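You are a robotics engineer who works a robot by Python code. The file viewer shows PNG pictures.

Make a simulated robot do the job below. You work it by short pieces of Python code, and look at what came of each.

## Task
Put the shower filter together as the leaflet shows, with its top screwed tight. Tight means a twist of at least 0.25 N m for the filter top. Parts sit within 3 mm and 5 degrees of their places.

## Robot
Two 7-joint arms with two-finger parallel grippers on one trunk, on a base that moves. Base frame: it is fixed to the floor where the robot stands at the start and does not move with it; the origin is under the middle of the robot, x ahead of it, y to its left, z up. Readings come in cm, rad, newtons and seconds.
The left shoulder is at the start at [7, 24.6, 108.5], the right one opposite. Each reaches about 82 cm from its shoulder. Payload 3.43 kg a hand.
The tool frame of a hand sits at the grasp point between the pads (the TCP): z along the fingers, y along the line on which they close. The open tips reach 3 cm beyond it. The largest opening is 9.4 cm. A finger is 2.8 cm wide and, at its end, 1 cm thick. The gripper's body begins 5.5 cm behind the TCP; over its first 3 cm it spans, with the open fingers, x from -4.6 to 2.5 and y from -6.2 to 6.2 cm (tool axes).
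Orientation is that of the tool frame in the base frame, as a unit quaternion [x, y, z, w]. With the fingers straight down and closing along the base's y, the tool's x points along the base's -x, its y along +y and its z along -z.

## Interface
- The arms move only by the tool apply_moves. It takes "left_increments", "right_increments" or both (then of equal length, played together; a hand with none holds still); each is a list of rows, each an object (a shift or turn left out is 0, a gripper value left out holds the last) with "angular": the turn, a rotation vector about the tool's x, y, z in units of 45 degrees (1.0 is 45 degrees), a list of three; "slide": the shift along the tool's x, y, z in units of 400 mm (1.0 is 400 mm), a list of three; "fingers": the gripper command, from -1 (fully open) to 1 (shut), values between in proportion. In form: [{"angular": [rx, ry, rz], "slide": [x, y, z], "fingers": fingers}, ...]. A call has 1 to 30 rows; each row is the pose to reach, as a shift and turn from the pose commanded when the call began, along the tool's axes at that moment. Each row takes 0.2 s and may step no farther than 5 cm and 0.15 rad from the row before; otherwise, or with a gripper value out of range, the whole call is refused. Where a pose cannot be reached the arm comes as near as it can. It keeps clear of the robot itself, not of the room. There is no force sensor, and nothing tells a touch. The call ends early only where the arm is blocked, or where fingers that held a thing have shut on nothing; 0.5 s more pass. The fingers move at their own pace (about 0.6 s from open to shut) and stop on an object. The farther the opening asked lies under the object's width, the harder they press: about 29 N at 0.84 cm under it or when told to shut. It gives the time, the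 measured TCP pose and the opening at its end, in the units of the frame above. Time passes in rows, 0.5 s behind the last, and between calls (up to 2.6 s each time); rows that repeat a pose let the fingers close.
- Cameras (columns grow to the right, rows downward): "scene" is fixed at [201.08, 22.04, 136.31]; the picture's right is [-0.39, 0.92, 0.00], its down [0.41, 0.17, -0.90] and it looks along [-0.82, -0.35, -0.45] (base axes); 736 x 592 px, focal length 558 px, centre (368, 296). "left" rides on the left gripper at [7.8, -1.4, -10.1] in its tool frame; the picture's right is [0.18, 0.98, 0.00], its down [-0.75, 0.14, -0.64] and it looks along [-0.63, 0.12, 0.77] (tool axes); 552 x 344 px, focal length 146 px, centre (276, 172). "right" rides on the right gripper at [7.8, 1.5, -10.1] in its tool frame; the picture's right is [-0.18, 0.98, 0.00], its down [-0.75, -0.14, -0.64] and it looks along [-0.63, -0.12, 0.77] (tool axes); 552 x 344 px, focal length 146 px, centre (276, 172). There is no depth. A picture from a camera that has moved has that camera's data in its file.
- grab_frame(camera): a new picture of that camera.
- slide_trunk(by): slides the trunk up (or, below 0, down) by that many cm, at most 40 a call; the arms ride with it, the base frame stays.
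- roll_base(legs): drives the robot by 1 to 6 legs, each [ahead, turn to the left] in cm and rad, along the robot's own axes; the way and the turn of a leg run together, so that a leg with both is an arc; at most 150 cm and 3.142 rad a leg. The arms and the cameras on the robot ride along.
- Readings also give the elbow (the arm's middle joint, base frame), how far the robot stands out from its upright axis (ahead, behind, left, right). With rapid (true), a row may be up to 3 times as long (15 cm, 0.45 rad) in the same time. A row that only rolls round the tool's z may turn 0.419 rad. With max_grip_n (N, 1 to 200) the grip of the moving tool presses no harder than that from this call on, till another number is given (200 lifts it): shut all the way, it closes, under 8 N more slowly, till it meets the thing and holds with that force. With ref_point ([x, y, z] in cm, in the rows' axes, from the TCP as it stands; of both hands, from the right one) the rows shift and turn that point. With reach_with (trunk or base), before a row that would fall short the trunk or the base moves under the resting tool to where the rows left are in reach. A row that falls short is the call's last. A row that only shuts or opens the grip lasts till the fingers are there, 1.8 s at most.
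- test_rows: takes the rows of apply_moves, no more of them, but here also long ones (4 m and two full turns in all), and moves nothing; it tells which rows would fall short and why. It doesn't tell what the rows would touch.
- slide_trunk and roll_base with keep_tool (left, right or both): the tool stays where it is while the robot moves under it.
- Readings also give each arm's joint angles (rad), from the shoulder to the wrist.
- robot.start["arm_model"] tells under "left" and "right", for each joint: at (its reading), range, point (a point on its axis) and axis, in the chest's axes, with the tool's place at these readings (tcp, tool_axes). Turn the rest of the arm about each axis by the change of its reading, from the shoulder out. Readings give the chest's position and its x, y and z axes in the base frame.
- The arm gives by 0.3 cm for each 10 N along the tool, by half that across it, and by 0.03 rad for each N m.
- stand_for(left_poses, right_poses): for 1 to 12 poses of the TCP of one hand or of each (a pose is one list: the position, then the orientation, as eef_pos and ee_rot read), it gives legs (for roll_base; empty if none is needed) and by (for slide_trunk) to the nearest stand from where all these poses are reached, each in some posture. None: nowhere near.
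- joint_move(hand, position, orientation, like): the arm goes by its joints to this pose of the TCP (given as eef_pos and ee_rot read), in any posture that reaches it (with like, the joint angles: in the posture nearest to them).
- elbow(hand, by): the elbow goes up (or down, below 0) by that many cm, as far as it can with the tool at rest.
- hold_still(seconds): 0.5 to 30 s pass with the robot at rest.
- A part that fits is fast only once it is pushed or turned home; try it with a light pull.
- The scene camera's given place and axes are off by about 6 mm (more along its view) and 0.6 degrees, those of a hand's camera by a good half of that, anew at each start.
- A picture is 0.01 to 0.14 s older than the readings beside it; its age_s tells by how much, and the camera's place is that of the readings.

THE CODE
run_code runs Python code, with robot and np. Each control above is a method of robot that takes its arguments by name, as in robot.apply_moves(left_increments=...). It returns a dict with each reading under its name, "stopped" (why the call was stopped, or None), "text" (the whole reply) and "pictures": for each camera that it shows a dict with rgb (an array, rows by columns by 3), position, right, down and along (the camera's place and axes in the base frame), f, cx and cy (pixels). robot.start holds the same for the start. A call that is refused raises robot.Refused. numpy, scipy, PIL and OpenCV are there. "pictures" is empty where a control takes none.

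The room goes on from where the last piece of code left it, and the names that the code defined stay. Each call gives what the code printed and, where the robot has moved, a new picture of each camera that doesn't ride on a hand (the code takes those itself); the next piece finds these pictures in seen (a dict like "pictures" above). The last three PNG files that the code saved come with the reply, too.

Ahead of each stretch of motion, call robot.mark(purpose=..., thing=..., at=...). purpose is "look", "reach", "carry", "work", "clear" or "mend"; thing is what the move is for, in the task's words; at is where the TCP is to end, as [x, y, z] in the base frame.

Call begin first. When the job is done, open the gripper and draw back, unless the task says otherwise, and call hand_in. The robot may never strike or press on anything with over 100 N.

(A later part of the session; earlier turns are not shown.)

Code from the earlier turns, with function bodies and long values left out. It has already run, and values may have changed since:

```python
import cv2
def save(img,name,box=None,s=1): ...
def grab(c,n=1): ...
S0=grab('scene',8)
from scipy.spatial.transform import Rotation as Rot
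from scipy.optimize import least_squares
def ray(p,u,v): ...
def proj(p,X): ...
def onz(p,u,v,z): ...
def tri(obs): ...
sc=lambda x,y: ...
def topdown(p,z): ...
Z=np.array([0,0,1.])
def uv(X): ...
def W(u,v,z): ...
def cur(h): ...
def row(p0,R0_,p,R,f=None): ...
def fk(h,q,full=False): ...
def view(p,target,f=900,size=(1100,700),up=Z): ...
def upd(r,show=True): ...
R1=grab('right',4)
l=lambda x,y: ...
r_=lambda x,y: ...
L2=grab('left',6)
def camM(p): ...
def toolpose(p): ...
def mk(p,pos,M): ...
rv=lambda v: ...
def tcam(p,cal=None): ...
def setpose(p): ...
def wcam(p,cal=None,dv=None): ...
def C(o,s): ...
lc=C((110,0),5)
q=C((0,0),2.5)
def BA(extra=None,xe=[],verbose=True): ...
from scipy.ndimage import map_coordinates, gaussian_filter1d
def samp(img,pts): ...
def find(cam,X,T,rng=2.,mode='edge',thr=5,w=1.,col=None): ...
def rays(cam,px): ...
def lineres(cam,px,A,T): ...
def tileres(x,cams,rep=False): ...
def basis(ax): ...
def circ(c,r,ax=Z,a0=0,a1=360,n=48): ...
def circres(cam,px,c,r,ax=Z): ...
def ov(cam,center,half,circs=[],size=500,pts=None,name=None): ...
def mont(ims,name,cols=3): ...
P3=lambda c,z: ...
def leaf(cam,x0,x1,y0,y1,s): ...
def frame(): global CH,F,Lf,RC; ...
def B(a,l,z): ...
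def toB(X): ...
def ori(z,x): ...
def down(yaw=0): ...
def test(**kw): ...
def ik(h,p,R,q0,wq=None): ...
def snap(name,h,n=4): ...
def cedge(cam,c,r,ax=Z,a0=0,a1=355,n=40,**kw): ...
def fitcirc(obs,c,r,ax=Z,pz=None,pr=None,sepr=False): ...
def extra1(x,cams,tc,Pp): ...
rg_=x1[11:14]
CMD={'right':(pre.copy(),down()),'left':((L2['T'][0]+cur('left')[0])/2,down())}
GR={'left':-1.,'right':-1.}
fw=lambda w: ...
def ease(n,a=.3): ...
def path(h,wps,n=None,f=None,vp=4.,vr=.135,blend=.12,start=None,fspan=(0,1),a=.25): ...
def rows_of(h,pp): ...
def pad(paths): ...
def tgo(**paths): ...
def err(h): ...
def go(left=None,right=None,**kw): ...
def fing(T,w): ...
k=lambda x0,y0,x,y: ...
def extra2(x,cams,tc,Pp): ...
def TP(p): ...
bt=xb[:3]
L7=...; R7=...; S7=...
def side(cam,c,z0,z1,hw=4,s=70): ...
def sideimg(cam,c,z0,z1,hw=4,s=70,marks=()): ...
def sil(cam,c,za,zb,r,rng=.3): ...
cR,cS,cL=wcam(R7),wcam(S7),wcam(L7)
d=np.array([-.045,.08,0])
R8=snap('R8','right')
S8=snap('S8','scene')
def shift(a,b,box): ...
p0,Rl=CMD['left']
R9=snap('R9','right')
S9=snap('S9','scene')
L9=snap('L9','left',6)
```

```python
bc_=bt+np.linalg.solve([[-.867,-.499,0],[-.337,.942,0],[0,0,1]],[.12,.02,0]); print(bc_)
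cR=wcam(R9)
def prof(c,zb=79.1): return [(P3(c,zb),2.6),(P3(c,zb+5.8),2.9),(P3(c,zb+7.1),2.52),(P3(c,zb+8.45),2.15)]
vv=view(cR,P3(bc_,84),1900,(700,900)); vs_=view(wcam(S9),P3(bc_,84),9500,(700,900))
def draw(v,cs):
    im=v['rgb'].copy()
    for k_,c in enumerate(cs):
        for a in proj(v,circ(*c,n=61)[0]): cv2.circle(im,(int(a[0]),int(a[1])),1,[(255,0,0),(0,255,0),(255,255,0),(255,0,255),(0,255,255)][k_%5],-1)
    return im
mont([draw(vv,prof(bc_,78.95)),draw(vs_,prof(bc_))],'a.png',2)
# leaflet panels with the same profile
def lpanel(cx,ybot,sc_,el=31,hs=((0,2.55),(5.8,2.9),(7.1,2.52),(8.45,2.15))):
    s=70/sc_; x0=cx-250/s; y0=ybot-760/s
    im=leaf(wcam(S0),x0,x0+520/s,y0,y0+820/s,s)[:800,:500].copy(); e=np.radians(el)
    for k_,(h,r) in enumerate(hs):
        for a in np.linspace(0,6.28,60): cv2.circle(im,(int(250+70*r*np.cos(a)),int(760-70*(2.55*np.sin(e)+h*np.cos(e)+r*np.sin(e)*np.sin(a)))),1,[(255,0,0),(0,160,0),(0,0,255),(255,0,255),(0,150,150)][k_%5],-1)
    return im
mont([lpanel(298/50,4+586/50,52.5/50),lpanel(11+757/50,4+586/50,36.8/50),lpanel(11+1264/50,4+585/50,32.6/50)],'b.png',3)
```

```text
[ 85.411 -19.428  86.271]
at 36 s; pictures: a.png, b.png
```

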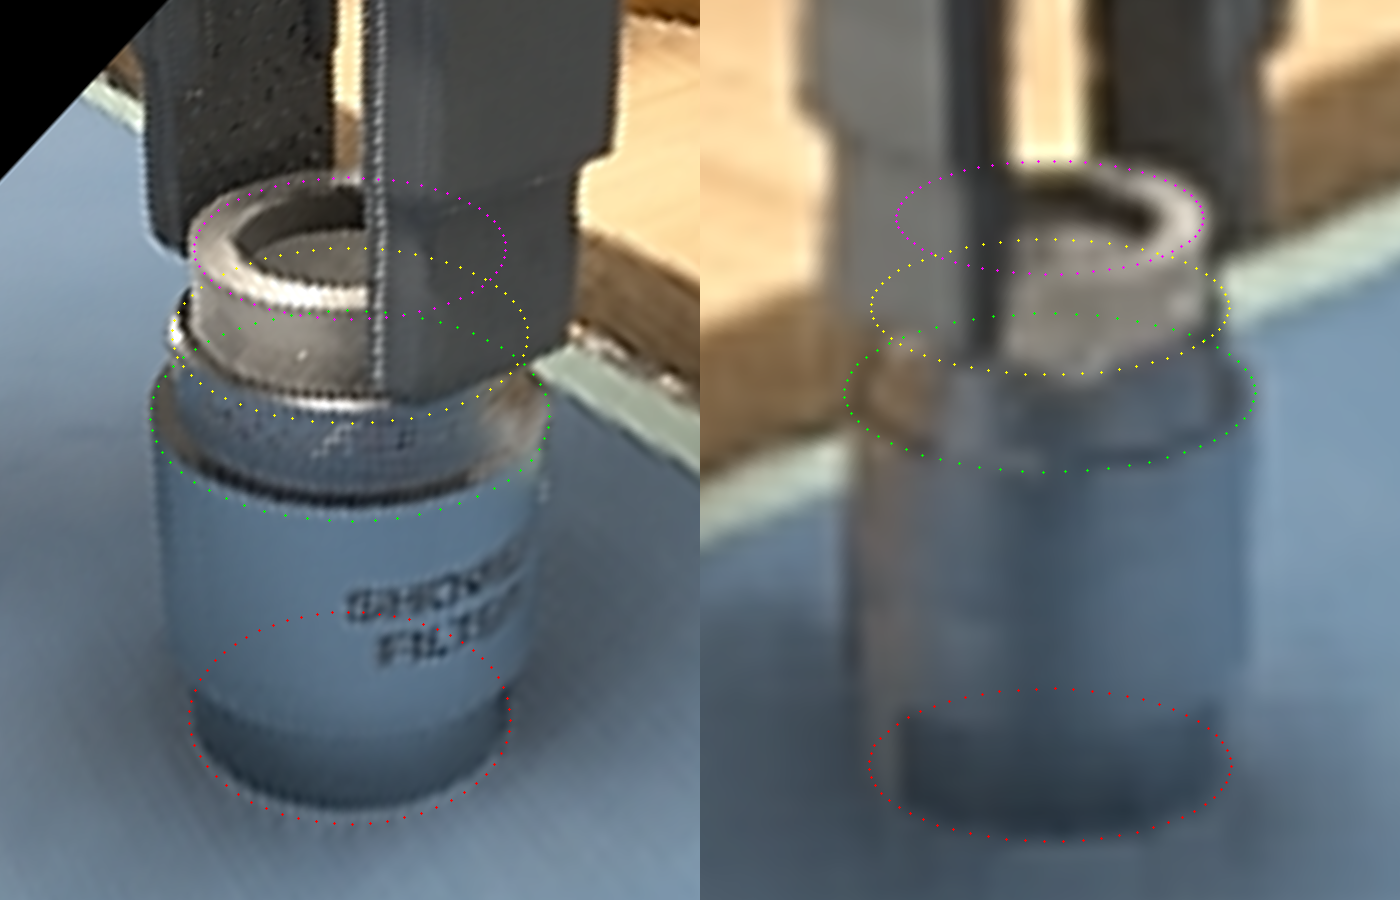

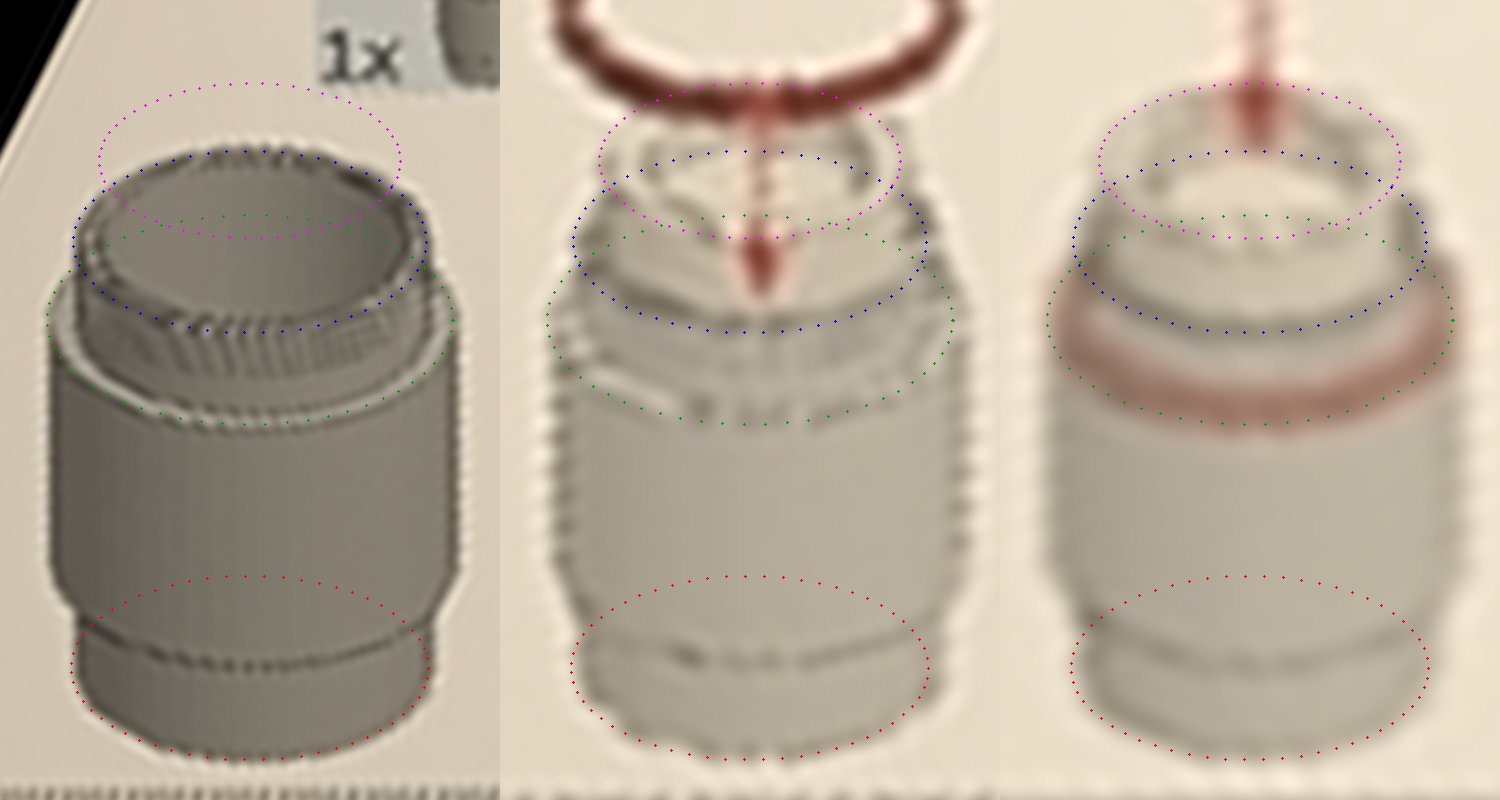

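```python
for p in (R7,R8,R9):
    c=wcam(p); E=cedge(c,rg_,2.68,rng=1.8,mode='ridge',col=[1,-.5,-.5],thr=5); x,e=fitcirc([(c,E)],rg_,2.68,pz=(79.35,.01)); t,M=TP(p)
    print(x,e,'tool',M.T@(x[:3]-t),t-CMD['right'][0],Rot.from_matrix(M@CMD['right'][1].as_matrix().T).as_rotvec())
for rr in (2.45,2.92):
    E=cedge(c,x[:3],rr,rng=1.2,col=[1,-.5,-.5],thr=5); print(fitcirc([(c,E)],x[:3],rr,pz=(79.35,.01)))
ms=tri([(wcam(S0),379.7,380.8),(wcam(R1),*q(218,387)),(wcam(L2),*lc(1345,36))]);print(ms,toB(ms[0])); ms=ms[0]
mc=[(P3(ms,79.15),1.42),(P3(ms,80.5),1.42)]
mont([ov(wcam(R7),rg_,25),ov(wcam(L7),(130,28),32),ov(wcam(S0),rg_,16),ov(wcam(S0),ms,14,mc),ov(wcam(R1),ms,14,mc),ov(wcam(L2),ms,14,mc)],'a.png')
```

```text
[69.178 -5.653 79.35   2.729] 0.025596081302748114 tool [-0.012 -0.022  9.577] [-0.068 -0.106 -0.073] [ 0.002 -0.    -0.002]
[69.15  -5.642 79.35   2.729] 0.02040822802620935 tool [-0.009 -0.072  9.592] [-0.053 -0.116 -0.058] [ 0.002 -0.001 -0.002]
[69.176 -5.667 79.35   2.73 ] 0.03457591969370695 tool [-0.114 -0.059  9.687] [ 0.011 -0.019  0.037] [-0.     0.    -0.001]
(array([69.195, -5.646, 79.35 ,  2.494]), np.float64(0.01690739040225266))
(array([69.163, -5.687, 79.35 ,  2.965]), np.float64(0.02325799715446182))
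(array([127.712,  -8.027,  80.514]), [array([-0.222,  0.644]), array([-0.825, -0.027]), array([ 0.049, -0.694])]) [35.205 36.702 80.514]
at 36 s; pictures: a.png
```

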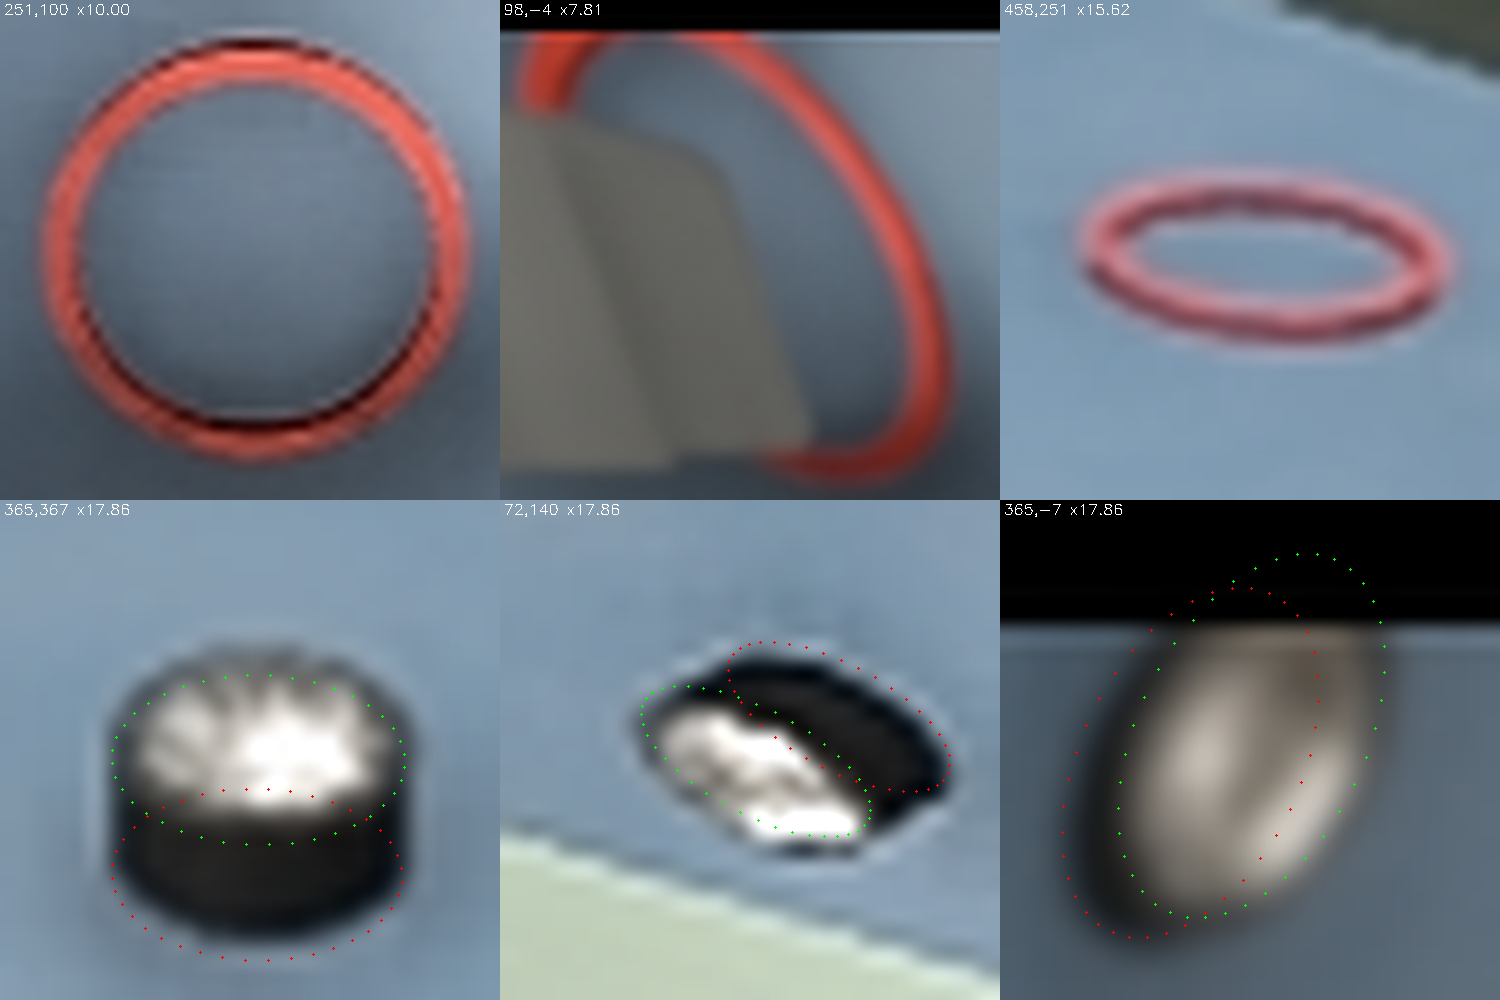

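```python
p0,Rl=CMD['left']
a1=[(P3(p0,89.7),Rl,1),(P3(p0,89.7),Rl,fw(5.4))]+path('left',[(P3(p0,93),Rl)],n=3,start=(P3(p0,89.7),Rl,fw(5.4)))
MP=(P3(ms,86.5),down())
a2=path('left',[(B(54,14,95),down()),(P3(ms,91),down()),MP],start=a1[-1])
t=tgo(left=a1+a2);print(t,len(a2))
if t.startswith('every'):
    robot.mark(purpose='clear',thing='filter cartridge',at=list(P3(p0,93)))
    go(left=a1)
    R10=snap('R10','right');L10=snap('L10','left',6);S10=snap('S10','scene')
    pr0,Rr=CMD['right']; gr=P3(pr0+Rr.apply([-.04,-.05,0]),82.1)
    robot.mark(purpose='reach',thing='red ring',at=list(gr))
    go(left=a2,right=path('right',[(gr,Rr)],n=len(a2),f=fw(6.8),fspan=(0,.6)))
    R11=snap('R11','right');L11=snap('L11','left',8);S11=snap('S11','scene')
    print(R11['T'][0])
    mont([ov(wcam(R11),P3(rg_,79.35),50,[],700),ov(wcam(L11),ms,25,[],700)],'a.png',2)
    mont([view(wcam(R10),P3(bc_,84),1900,(700,900))['rgb'],view(wcam(S10),P3(bc_,84),9500,(700,900))['rgb']],'b.png',2)
```

```text
every row is in reach 17
left at [ 85.28 -19.42  93.11] err [-0.211 -0.096  0.11 ] [-4.  2.  1.] w 5.39 q [2.072, -0.272, 0.316, 0.798, 0.274, -1.496, 0.871]
rows 5 t 37.8 stopped None chest [108.27, 38.86, 108.47] ["left joints allow a turn about the tool's z of: [4.363, -1.396]"]
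left at [127.71  -8.22  86.58] err [-0.002 -0.193  0.08 ] [ 3.  2. -1.] w 5.39 q [2.859, 0.332, -0.339, 2.306, -0.291, -0.574, 0.113]
right at [69.02 -5.63 82.19] err [-0.184 -0.046  0.09 ] [ 0.  0. -1.] w 6.98 q [2.079, 0.316, 0.55, 1.456, -0.539, -1.073, 0.906]
rows 17 t 41.5 stopped None chest [108.29, 38.88, 108.5] ["left joints allow a turn about the tool's z of: [3.491, -3.665]", "right joints allow a turn about the tool's z of: [2.793, -4.363]"]
[69.011 -5.627 82.217]
at 42 s; pictures: scene, a.png, b.png
```

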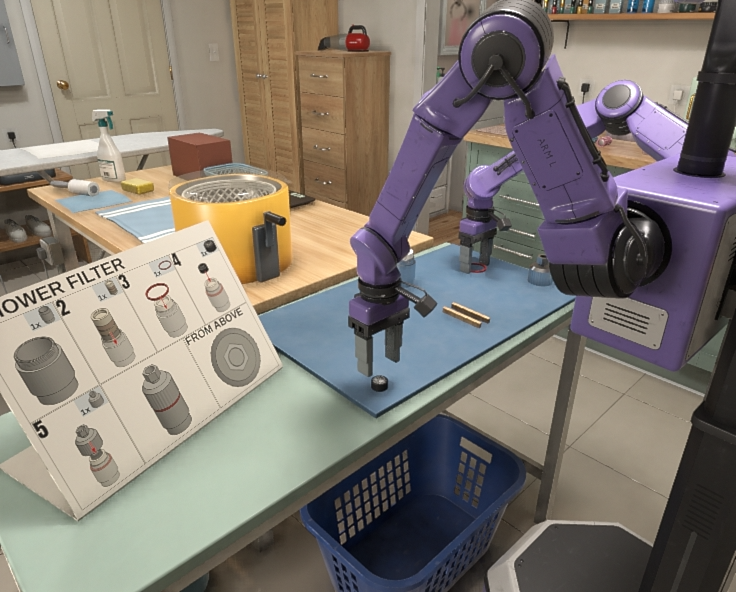

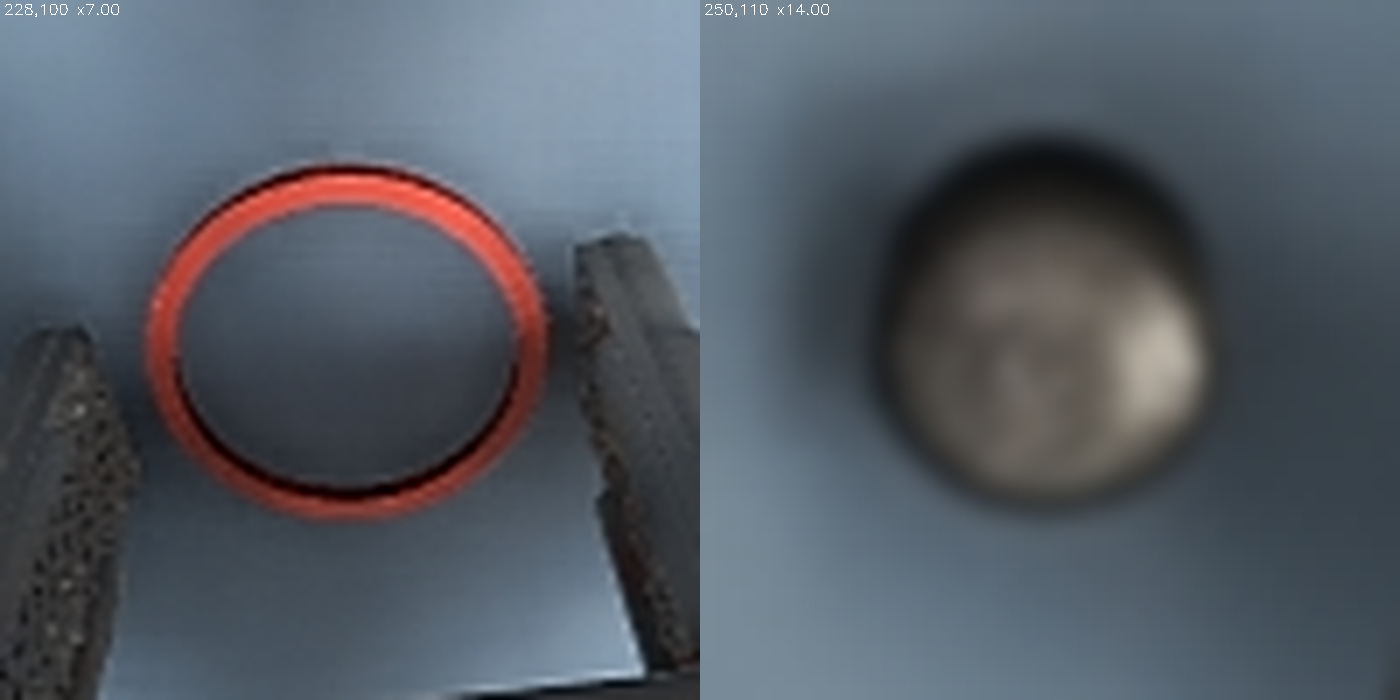

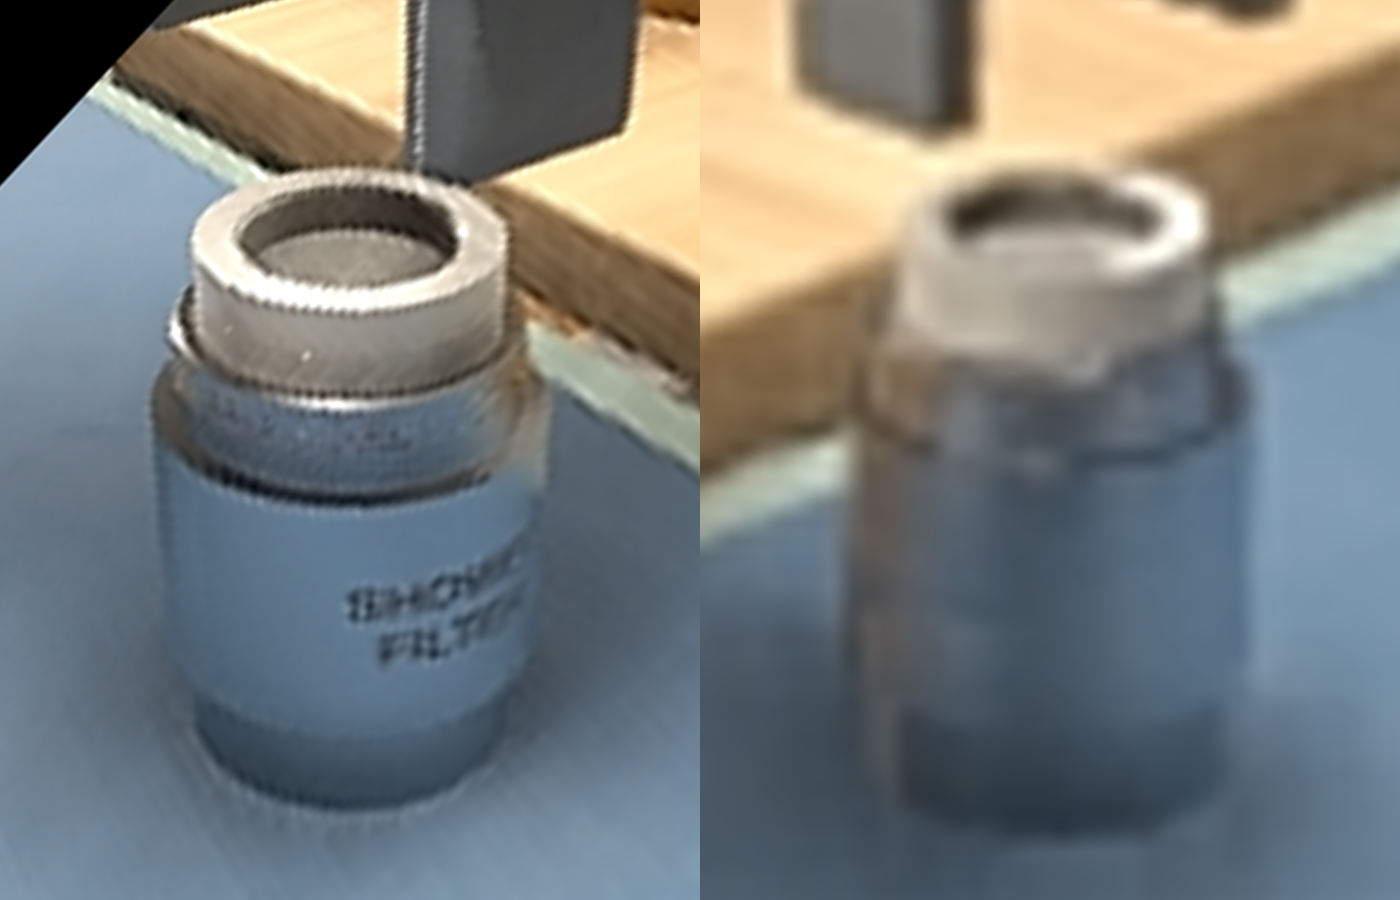

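```python
def gam(im,g=.55): return (255*(im/255.)**g).astype(np.uint8)
mont([gam(leaf(wcam(S0),38,42,2.3,6.3,125)),gam(leaf(wcam(S0),34.2,38.2,5.5,9.5,125)),gam(leaf(wcam(S0),4,8,22.5,26.5,125))]+[gam(view(wcam(p),P3(ms,80),np.linalg.norm(wcam(p)['position']-ms)*110,(500,500))['rgb']) for p in (S11,R1,L11)],'a.png')
tc=tcam(R11); x0=np.array([0,.1,2.6])
E=cedge(tc,x0,2.73,rng=2.5,mode='ridge',col=[1,-.5,-.5],thr=3); print('ring in tool',fitcirc([(tc,E)],x0,2.73,pz=(2.6,.01)))
def cylfit(cams,c,r,z0,z1,rng=1.5,thr=4):
    c=np.array(c[:2])
    for it in range(2):
        ob=[]
        for cam in cams:
            d=cam['position'][:2]-c; a=np.degrees(np.arctan2(d[1],d[0]))
            ob.append((cam,cedge(cam,P3(c,z0),r,Z,a-75,a+75,16,rng=rng,thr=thr),cedge(cam,P3(c,z1),r,Z,a+95,a+265,16,rng=rng,thr=thr/2,col=[-.3,.2,1.1])))
        f=lambda x:np.concatenate([np.r_[circres(cam,e0,P3(x,z0),x[2]),circres(cam,e1,P3(x,x[3]),x[2])] for cam,e0,e1 in ob])/.3
        s=least_squares(f,np.r_[c,r,z1],loss='soft_l1'); c,r,z1=s.x[:2],s.x[2],s.x[3]
    return s.x,np.median(np.abs(s.fun))*.3
for cs in ([L11],[S11],[R1],[L11,S11,R1,L2]): print(cylfit([wcam(p) for p in cs],ms,1.42,79.2,80.7))
print(L11['T'][0],CMD['left'][0])
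```

```text
ring in tool (array([0.129, 0.111, 2.6  , 2.704]), np.float64(0.03303555182024352))
(array([127.629,  -8.18 ,   1.508,  80.409]), np.float64(0.07622368470184494))
(array([127.489,  -8.093,   1.439,  80.644]), np.float64(0.09593601424540252))
(array([127.78 ,  -7.984,   1.267,  80.884]), np.float64(0.1432364910684569))
(array([127.644,  -8.039,   1.38 ,  80.818]), np.float64(0.2554491914084238))
[127.701  -8.156  86.57 ] [127.712  -8.027  86.5  ]
at 42 s; pictures: a.png
```

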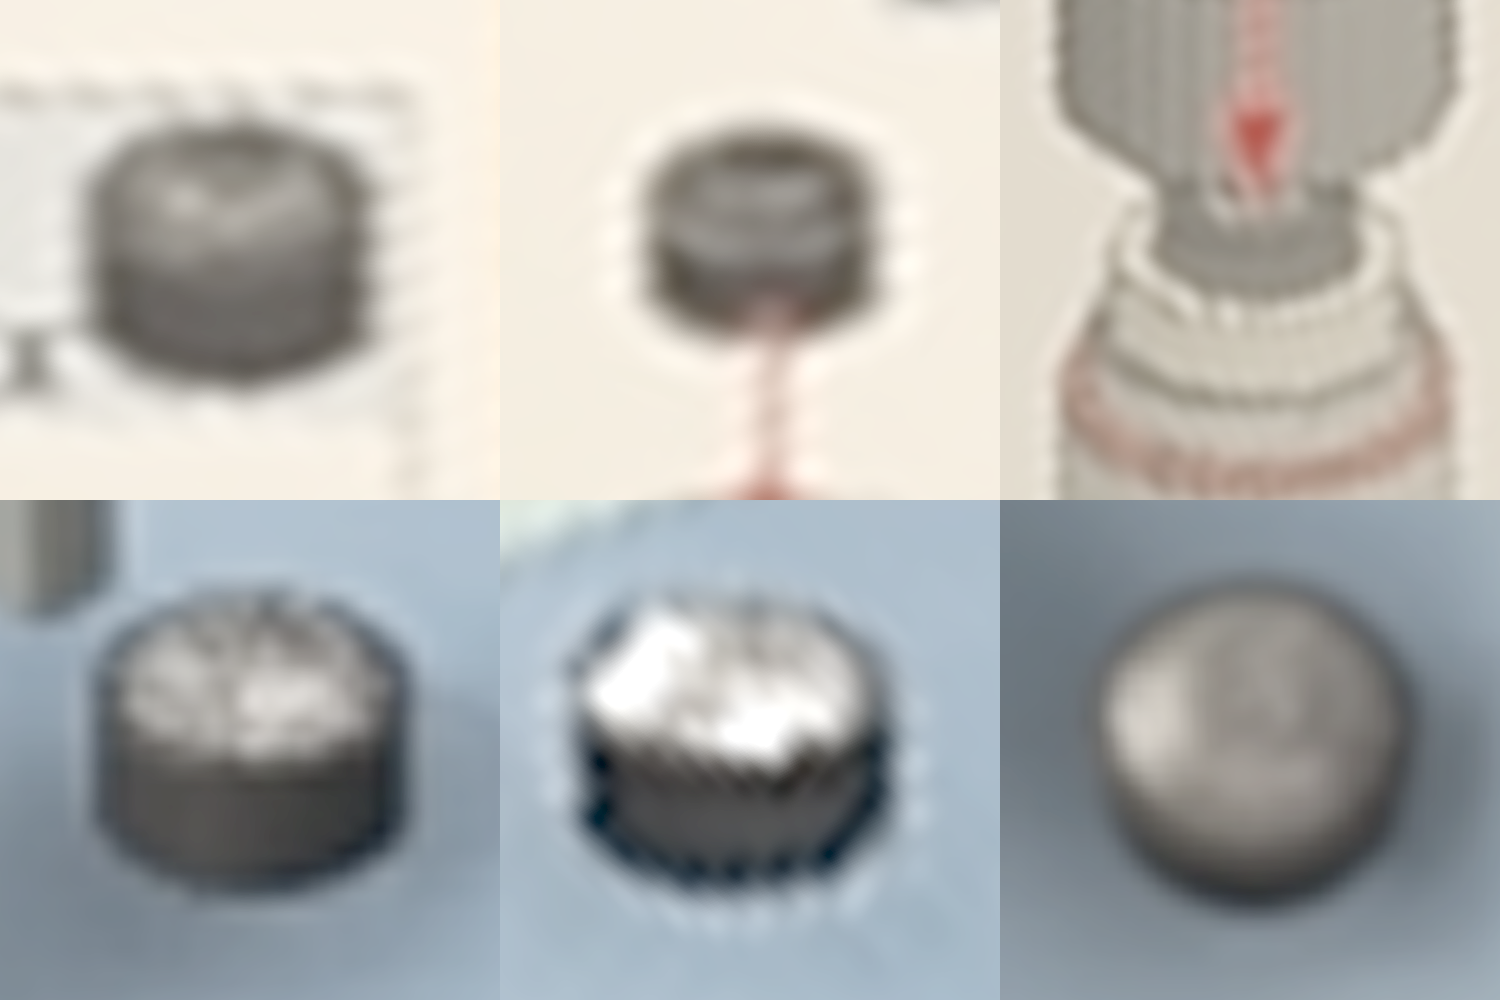

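```python
zm=79.2
p0,Rl=CMD['left']; gl=P3(p0+[-.07,.02,0],82.95)
pr0,Rr=CMD['right']; gr=pr0+Rr.apply([.06,.06,0])+[0,0,.07]
robot.mark(purpose='reach',thing='mesh piece and red ring',at=list(gl))
go(left=path('left',[(gl,Rl)],n=4,f=fw(4.0))+[(gl,Rl,1)],right=[(gr,Rr,fw(6.8))]*2+[(gr,Rr,fw(6.3))]*2+[(gr,Rr,fw(5.2))],max_grip_n=14)
R12=snap('R12','right');L12=snap('L12','left',8);S12=snap('S12','scene')
def ringtool(p,z=2.6):
    tc=tcam(p); x0=np.array([0,0,z]); E=cedge(tc,x0,2.71,rng=3,mode='ridge',col=[1,-.5,-.5],thr=3); return fitcirc([(tc,E)],x0,2.71,pz=(z,.01))
print(ringtool(R12))
mont([ov(tcam(R12),(276,150),50,[],500),ov(tcam(L12),(276,150),30,[([0,0,2.4],1.4),([0,0,3.8],1.4)],500),ov(wcam(S12),ms,25,[],500)],'a.png',3)
```

```text
left at [127.66  -7.99  82.83] err [ 0.018  0.017 -0.12 ] [ 3. -1. -1.] w 2.89 q [2.724, 0.34, -0.321, 2.29, -0.34, -0.442, 0.098]
right at [69.14 -5.53 82.2 ] err [-0.143  0.023  0.03 ] [ 0.  0. -3.] w 5.71 q [2.082, 0.314, 0.55, 1.461, -0.541, -1.072, 0.909]
rows 5 t 43.6 stopped None chest [108.28, 38.87, 108.49] ["left joints allow a turn about the tool's z of: [3.84, -4.014]", "right joints allow a turn about the tool's z of: [2.793, -4.363]"]
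(array([ 0.041, -0.01 ,  2.6  ,  2.694]), np.float64(0.02596269741855589))
at 44 s; pictures: scene, a.png
```

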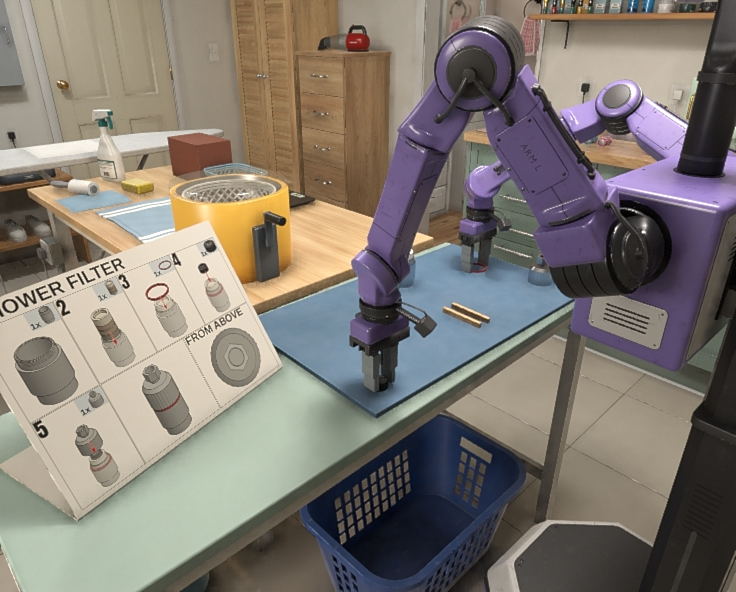

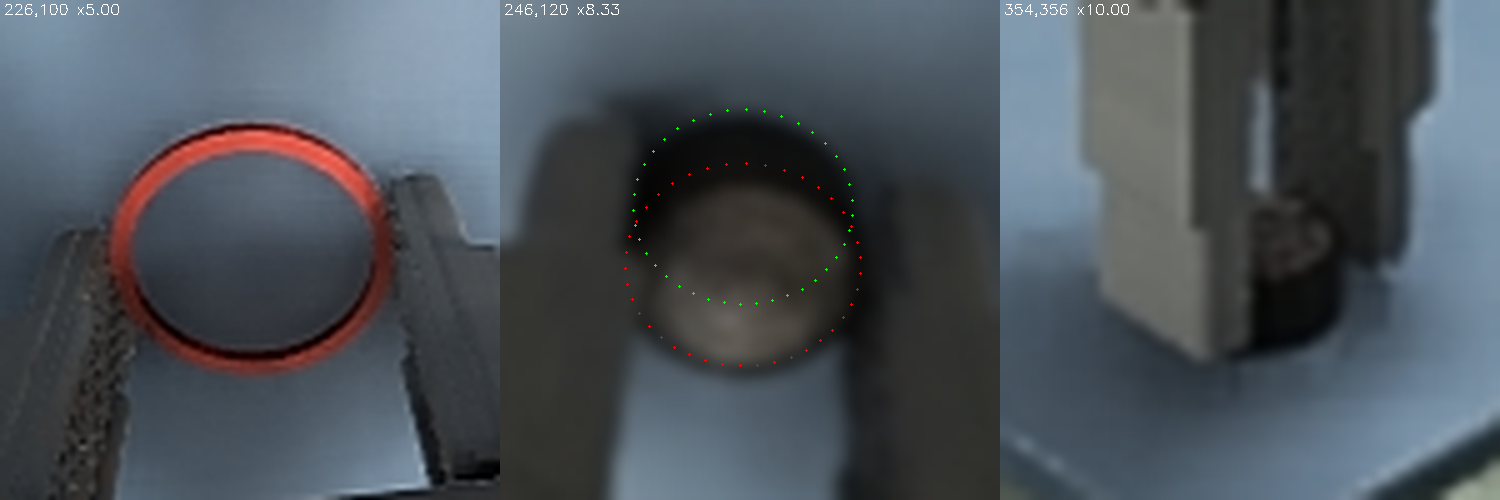

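```python
ctop=P3(bc_,87.55)
ob=[(wcam(p),cedge(wcam(p),ctop,2.15,rng=2 if p is R10 else 1.3,thr=6)) for p in (R10,S10,L10)]
xc,e=fitcirc(ob,ctop,2.15,sepr=True);print(xc,e); ctop=xc[:3]
print('recess',fitcirc([(wcam(R10),cedge(wcam(R10),ctop,1.52,rng=2,thr=6))],ctop,1.52,pz=(ctop[2],.01)))
RT=(P3(ctop,91.0)+[.07,.05,0],down())
pr_=path('right',[(P3(gr,92),down()),(P3(RT[0],93),down()),RT],vp=3.3)
pl_=path('left',[(P3(gl,88),down()),(B(56.5,24,91),down())],n=len(pr_))
t=tgo(left=pl_,right=pr_); print(len(pr_),t)
if t.startswith('every'):
    robot.mark(purpose='carry',thing='red ring',at=list(P3(ctop,88)))
    go(left=pl_,right=pr_)
    R13=snap('R13','right');L13=snap('L13','left',8);S13=snap('S13','scene')
    print(ringtool(R13),R13['T'][0])
    ov(wcam(R13),ctop,45,[(ctop,2.15),(P3(ctop,86.25),2.52),(P3(ctop,84.95),2.9)],900,name='a.png')
    mont([sideimg(wcam(c),ctop,80,92,4.5,70,(2.15,2.9)) for c in (L13,S13)],'b.png',2)
```

```text
[ 85.419 -19.468  87.528   2.187  -0.014   0.037  -0.018] 0.22191892606105804
recess (array([ 85.404, -19.433,  87.528,   1.54 ]), np.float64(0.14893681553021287))
14 every row is in reach
left at [107.34 -22.52  91.1 ] err [-0.169 -0.119  0.1  ] [ 3. -1. -1.] w 2.89 q [2.41, 0.115, 0.126, 1.506, 0.082, -1.086, 0.438]
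right at [ 85.55 -19.36  90.74] err [ 0.061  0.058 -0.26 ] [-0. -0. -3.] w 5.71 q [1.824, -0.29, 0.703, 0.504, -0.11, -1.679, 1.101]
rows 14 t 46.9 stopped None chest [108.28, 38.85, 108.47] ["left joints allow a turn about the tool's z of: [4.189, -2.618]", "right joints allow a turn about the tool's z of: [1.92, -4.189]"]
(array([0.067, 0.001, 2.6  , 2.684]), np.float64(0.03430292185136764)) [ 85.512 -19.328  90.765]
at 47 s; pictures: scene, a.png, b.png
```

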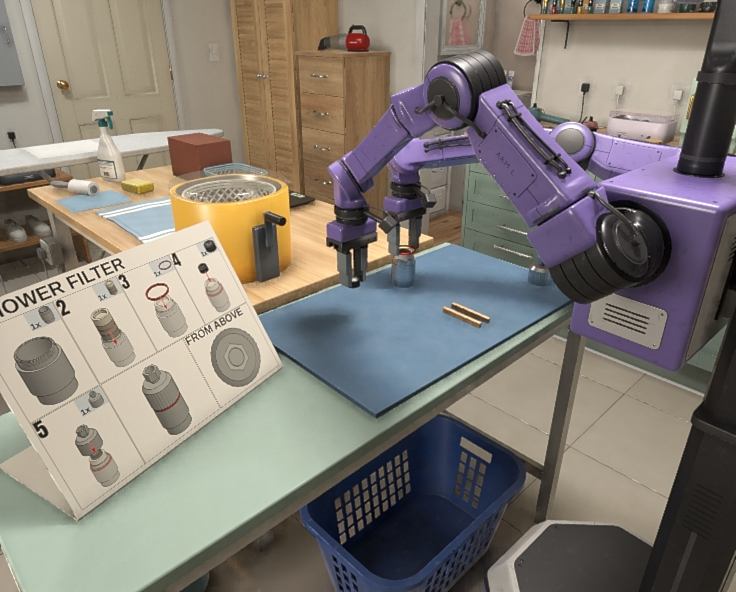

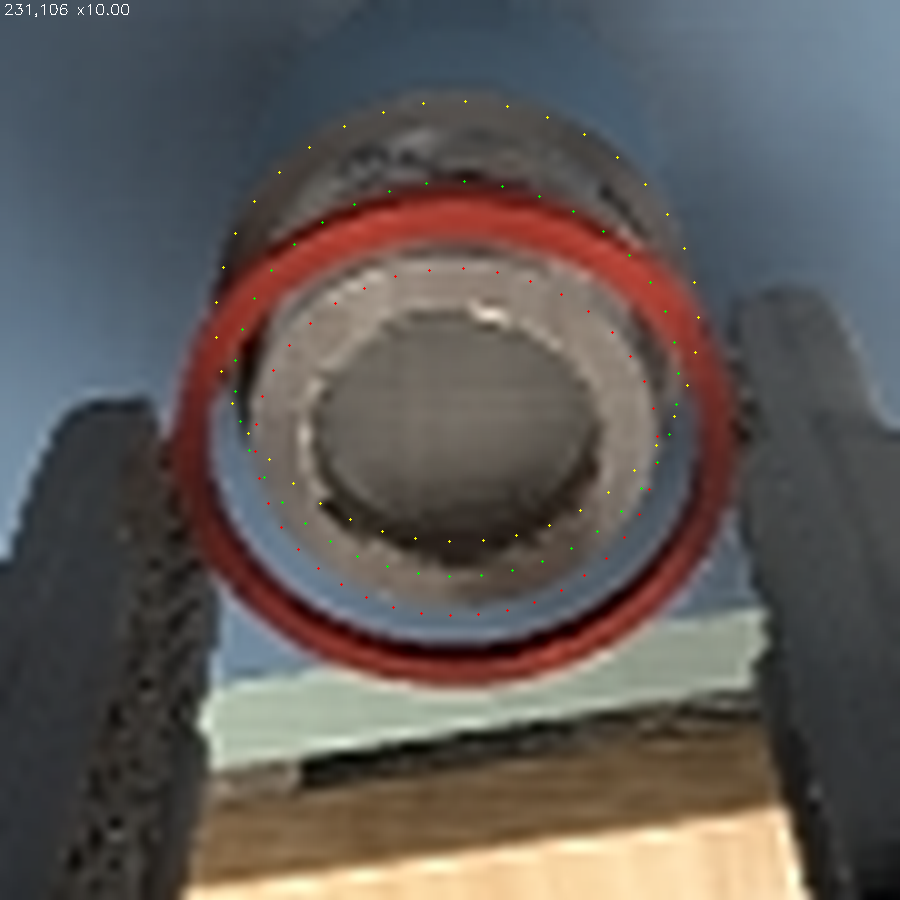

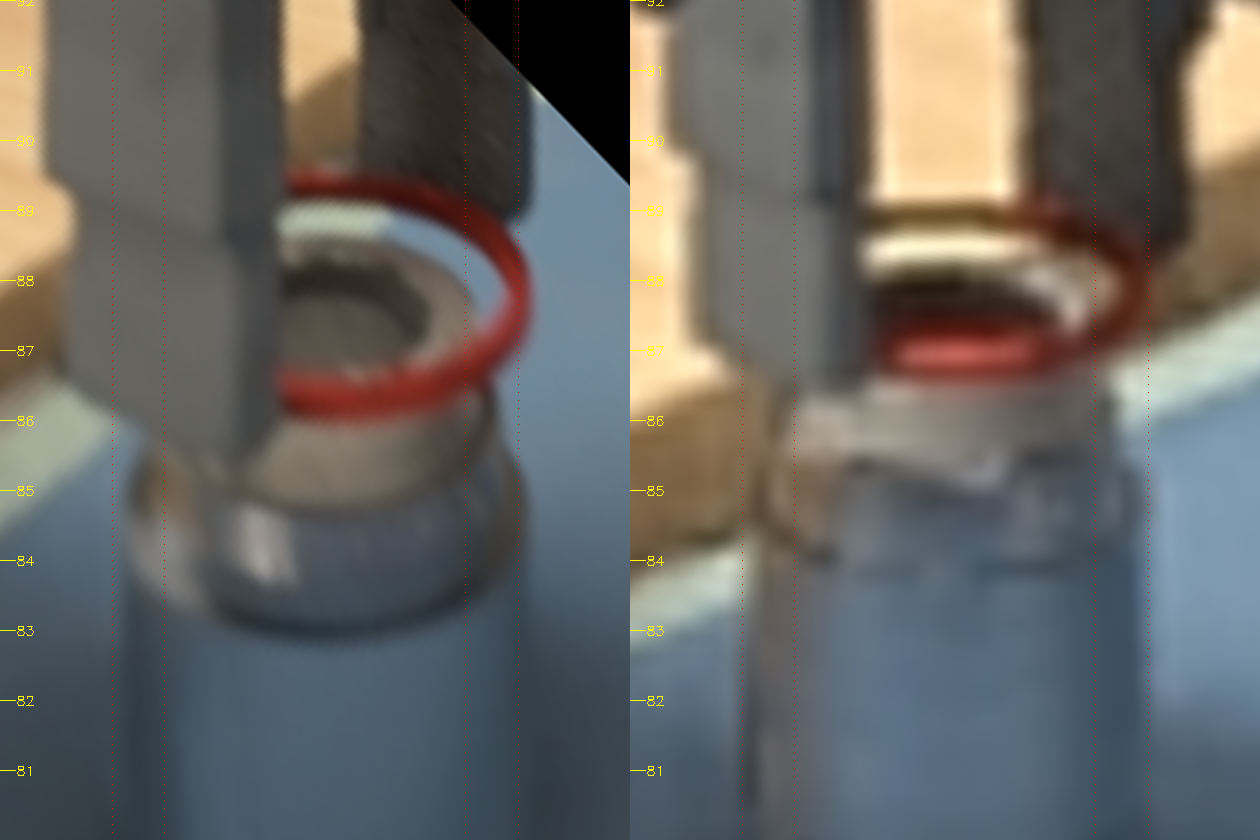

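```python
def toptool(p,r=2.16):
    tc=tcam(p); t,M=TP(p); x0=M.T@(ctop-t); x0[:2]=.03; E=cedge(tc,x0,r,rng=2,thr=5); return fitcirc([(tc,E)],x0,r,pz=(x0[2],.01))
print(toptool(R13))
p0,Rr=CMD['right']; fg=GR['right']
go(right=path('right',[(p0-[0,0,1.35],Rr)],n=3))
R14=snap('R14','right');L14=snap('L14','left',8);S14=snap('S14','scene')
print(ringtool(R14),toptool(R14),R14['T'][0])
ov(wcam(R14),ctop,45,[],900,name='a.png')
mont([sideimg(wcam(c),ctop,80,92,4.5,70,(2.15,2.9)) for c in (L14,S14)],'b.png',2)
```

```text
(array([-0.024, -0.044,  3.237,  2.157]), np.float64(0.06948526653054259))
right at [ 85.55 -19.4   89.45] err [ 0.061  0.018 -0.2  ] [-1.  2. -1.] w 5.71 q [1.801, -0.293, 0.691, 0.501, -0.122, -1.653, 1.089]
rows 3 t 47.9 stopped None chest [108.28, 38.85, 108.47] ["right joints allow a turn about the tool's z of: [1.92, -4.189]"]
(array([ 0.016, -0.015,  2.6  ,  2.714]), np.float64(0.06400173193656898)) (array([-0.035, -0.056,  1.979,  2.169]), np.float64(0.05381602585843318)) [ 85.523 -19.436  89.507]
at 48 s; pictures: scene, a.png, b.png
```

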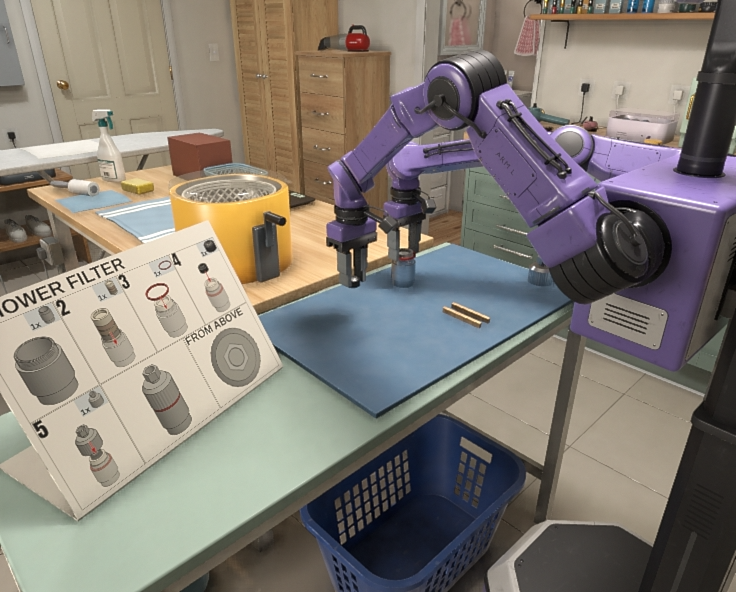

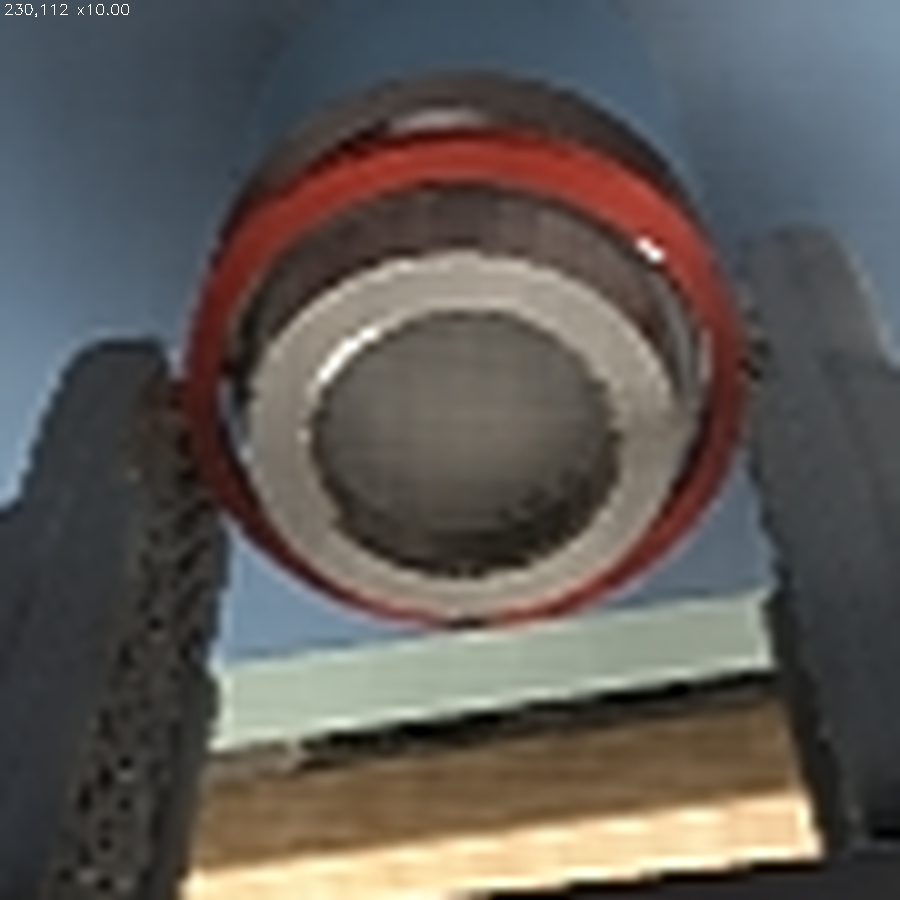

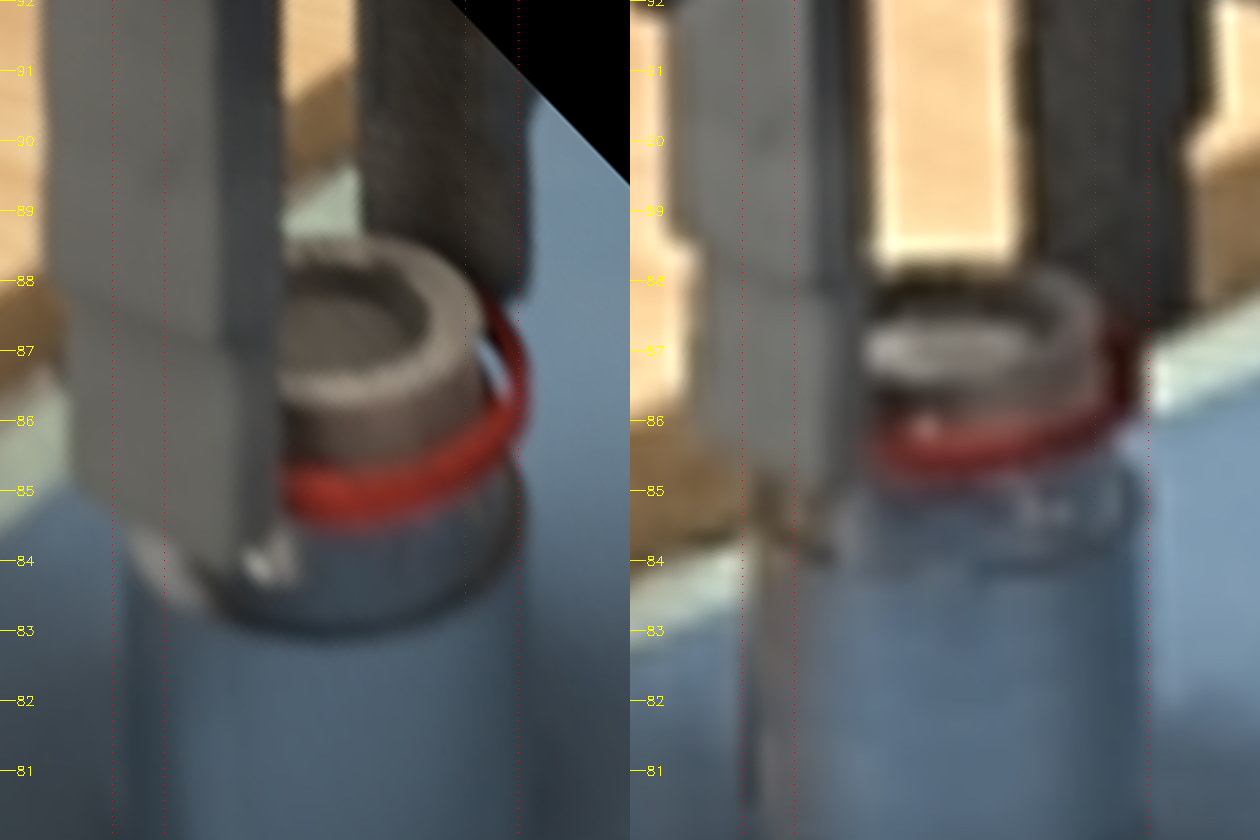

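```python
p0,Rr=CMD['right']; p1=p0+Rr.apply([-.02,-.03,0])
go(right=[(p1-[0,0,z],Rr,fg) for z in (.2,.5,.85,1.2,1.45,1.58)])
R15=snap('R15','right');L15=snap('L15','left',8);S15=snap('S15','scene')
print(ringtool(R15),toptool(R15),R15['T'][0])
ov(tcam(R15),(275,157),45,[],900,name='a.png')
mont([sideimg(wcam(c),ctop,80,92,4.5,70,(2.15,2.9)) for c in (L15,S15)],'b.png',2)
```

```text
right at [ 85.47 -19.37  88.04] err [ 0.017  0.054 -0.03 ] [-0. -0. -1.] w 5.71 q [1.777, -0.295, 0.675, 0.503, -0.134, -1.62, 1.075]
rows 6 t 49.6 stopped None chest [108.28, 38.86, 108.47] ["right joints allow a turn about the tool's z of: [1.92, -4.189]"]
(array([0.245, 0.044, 2.6  , 2.664]), np.float64(0.005997580042380812)) (array([-0.033, -0.052,  0.462,  2.161]), np.float64(0.05420827951178124)) [ 85.423 -19.383  87.99 ]
at 50 s; pictures: scene, a.png, b.png
```

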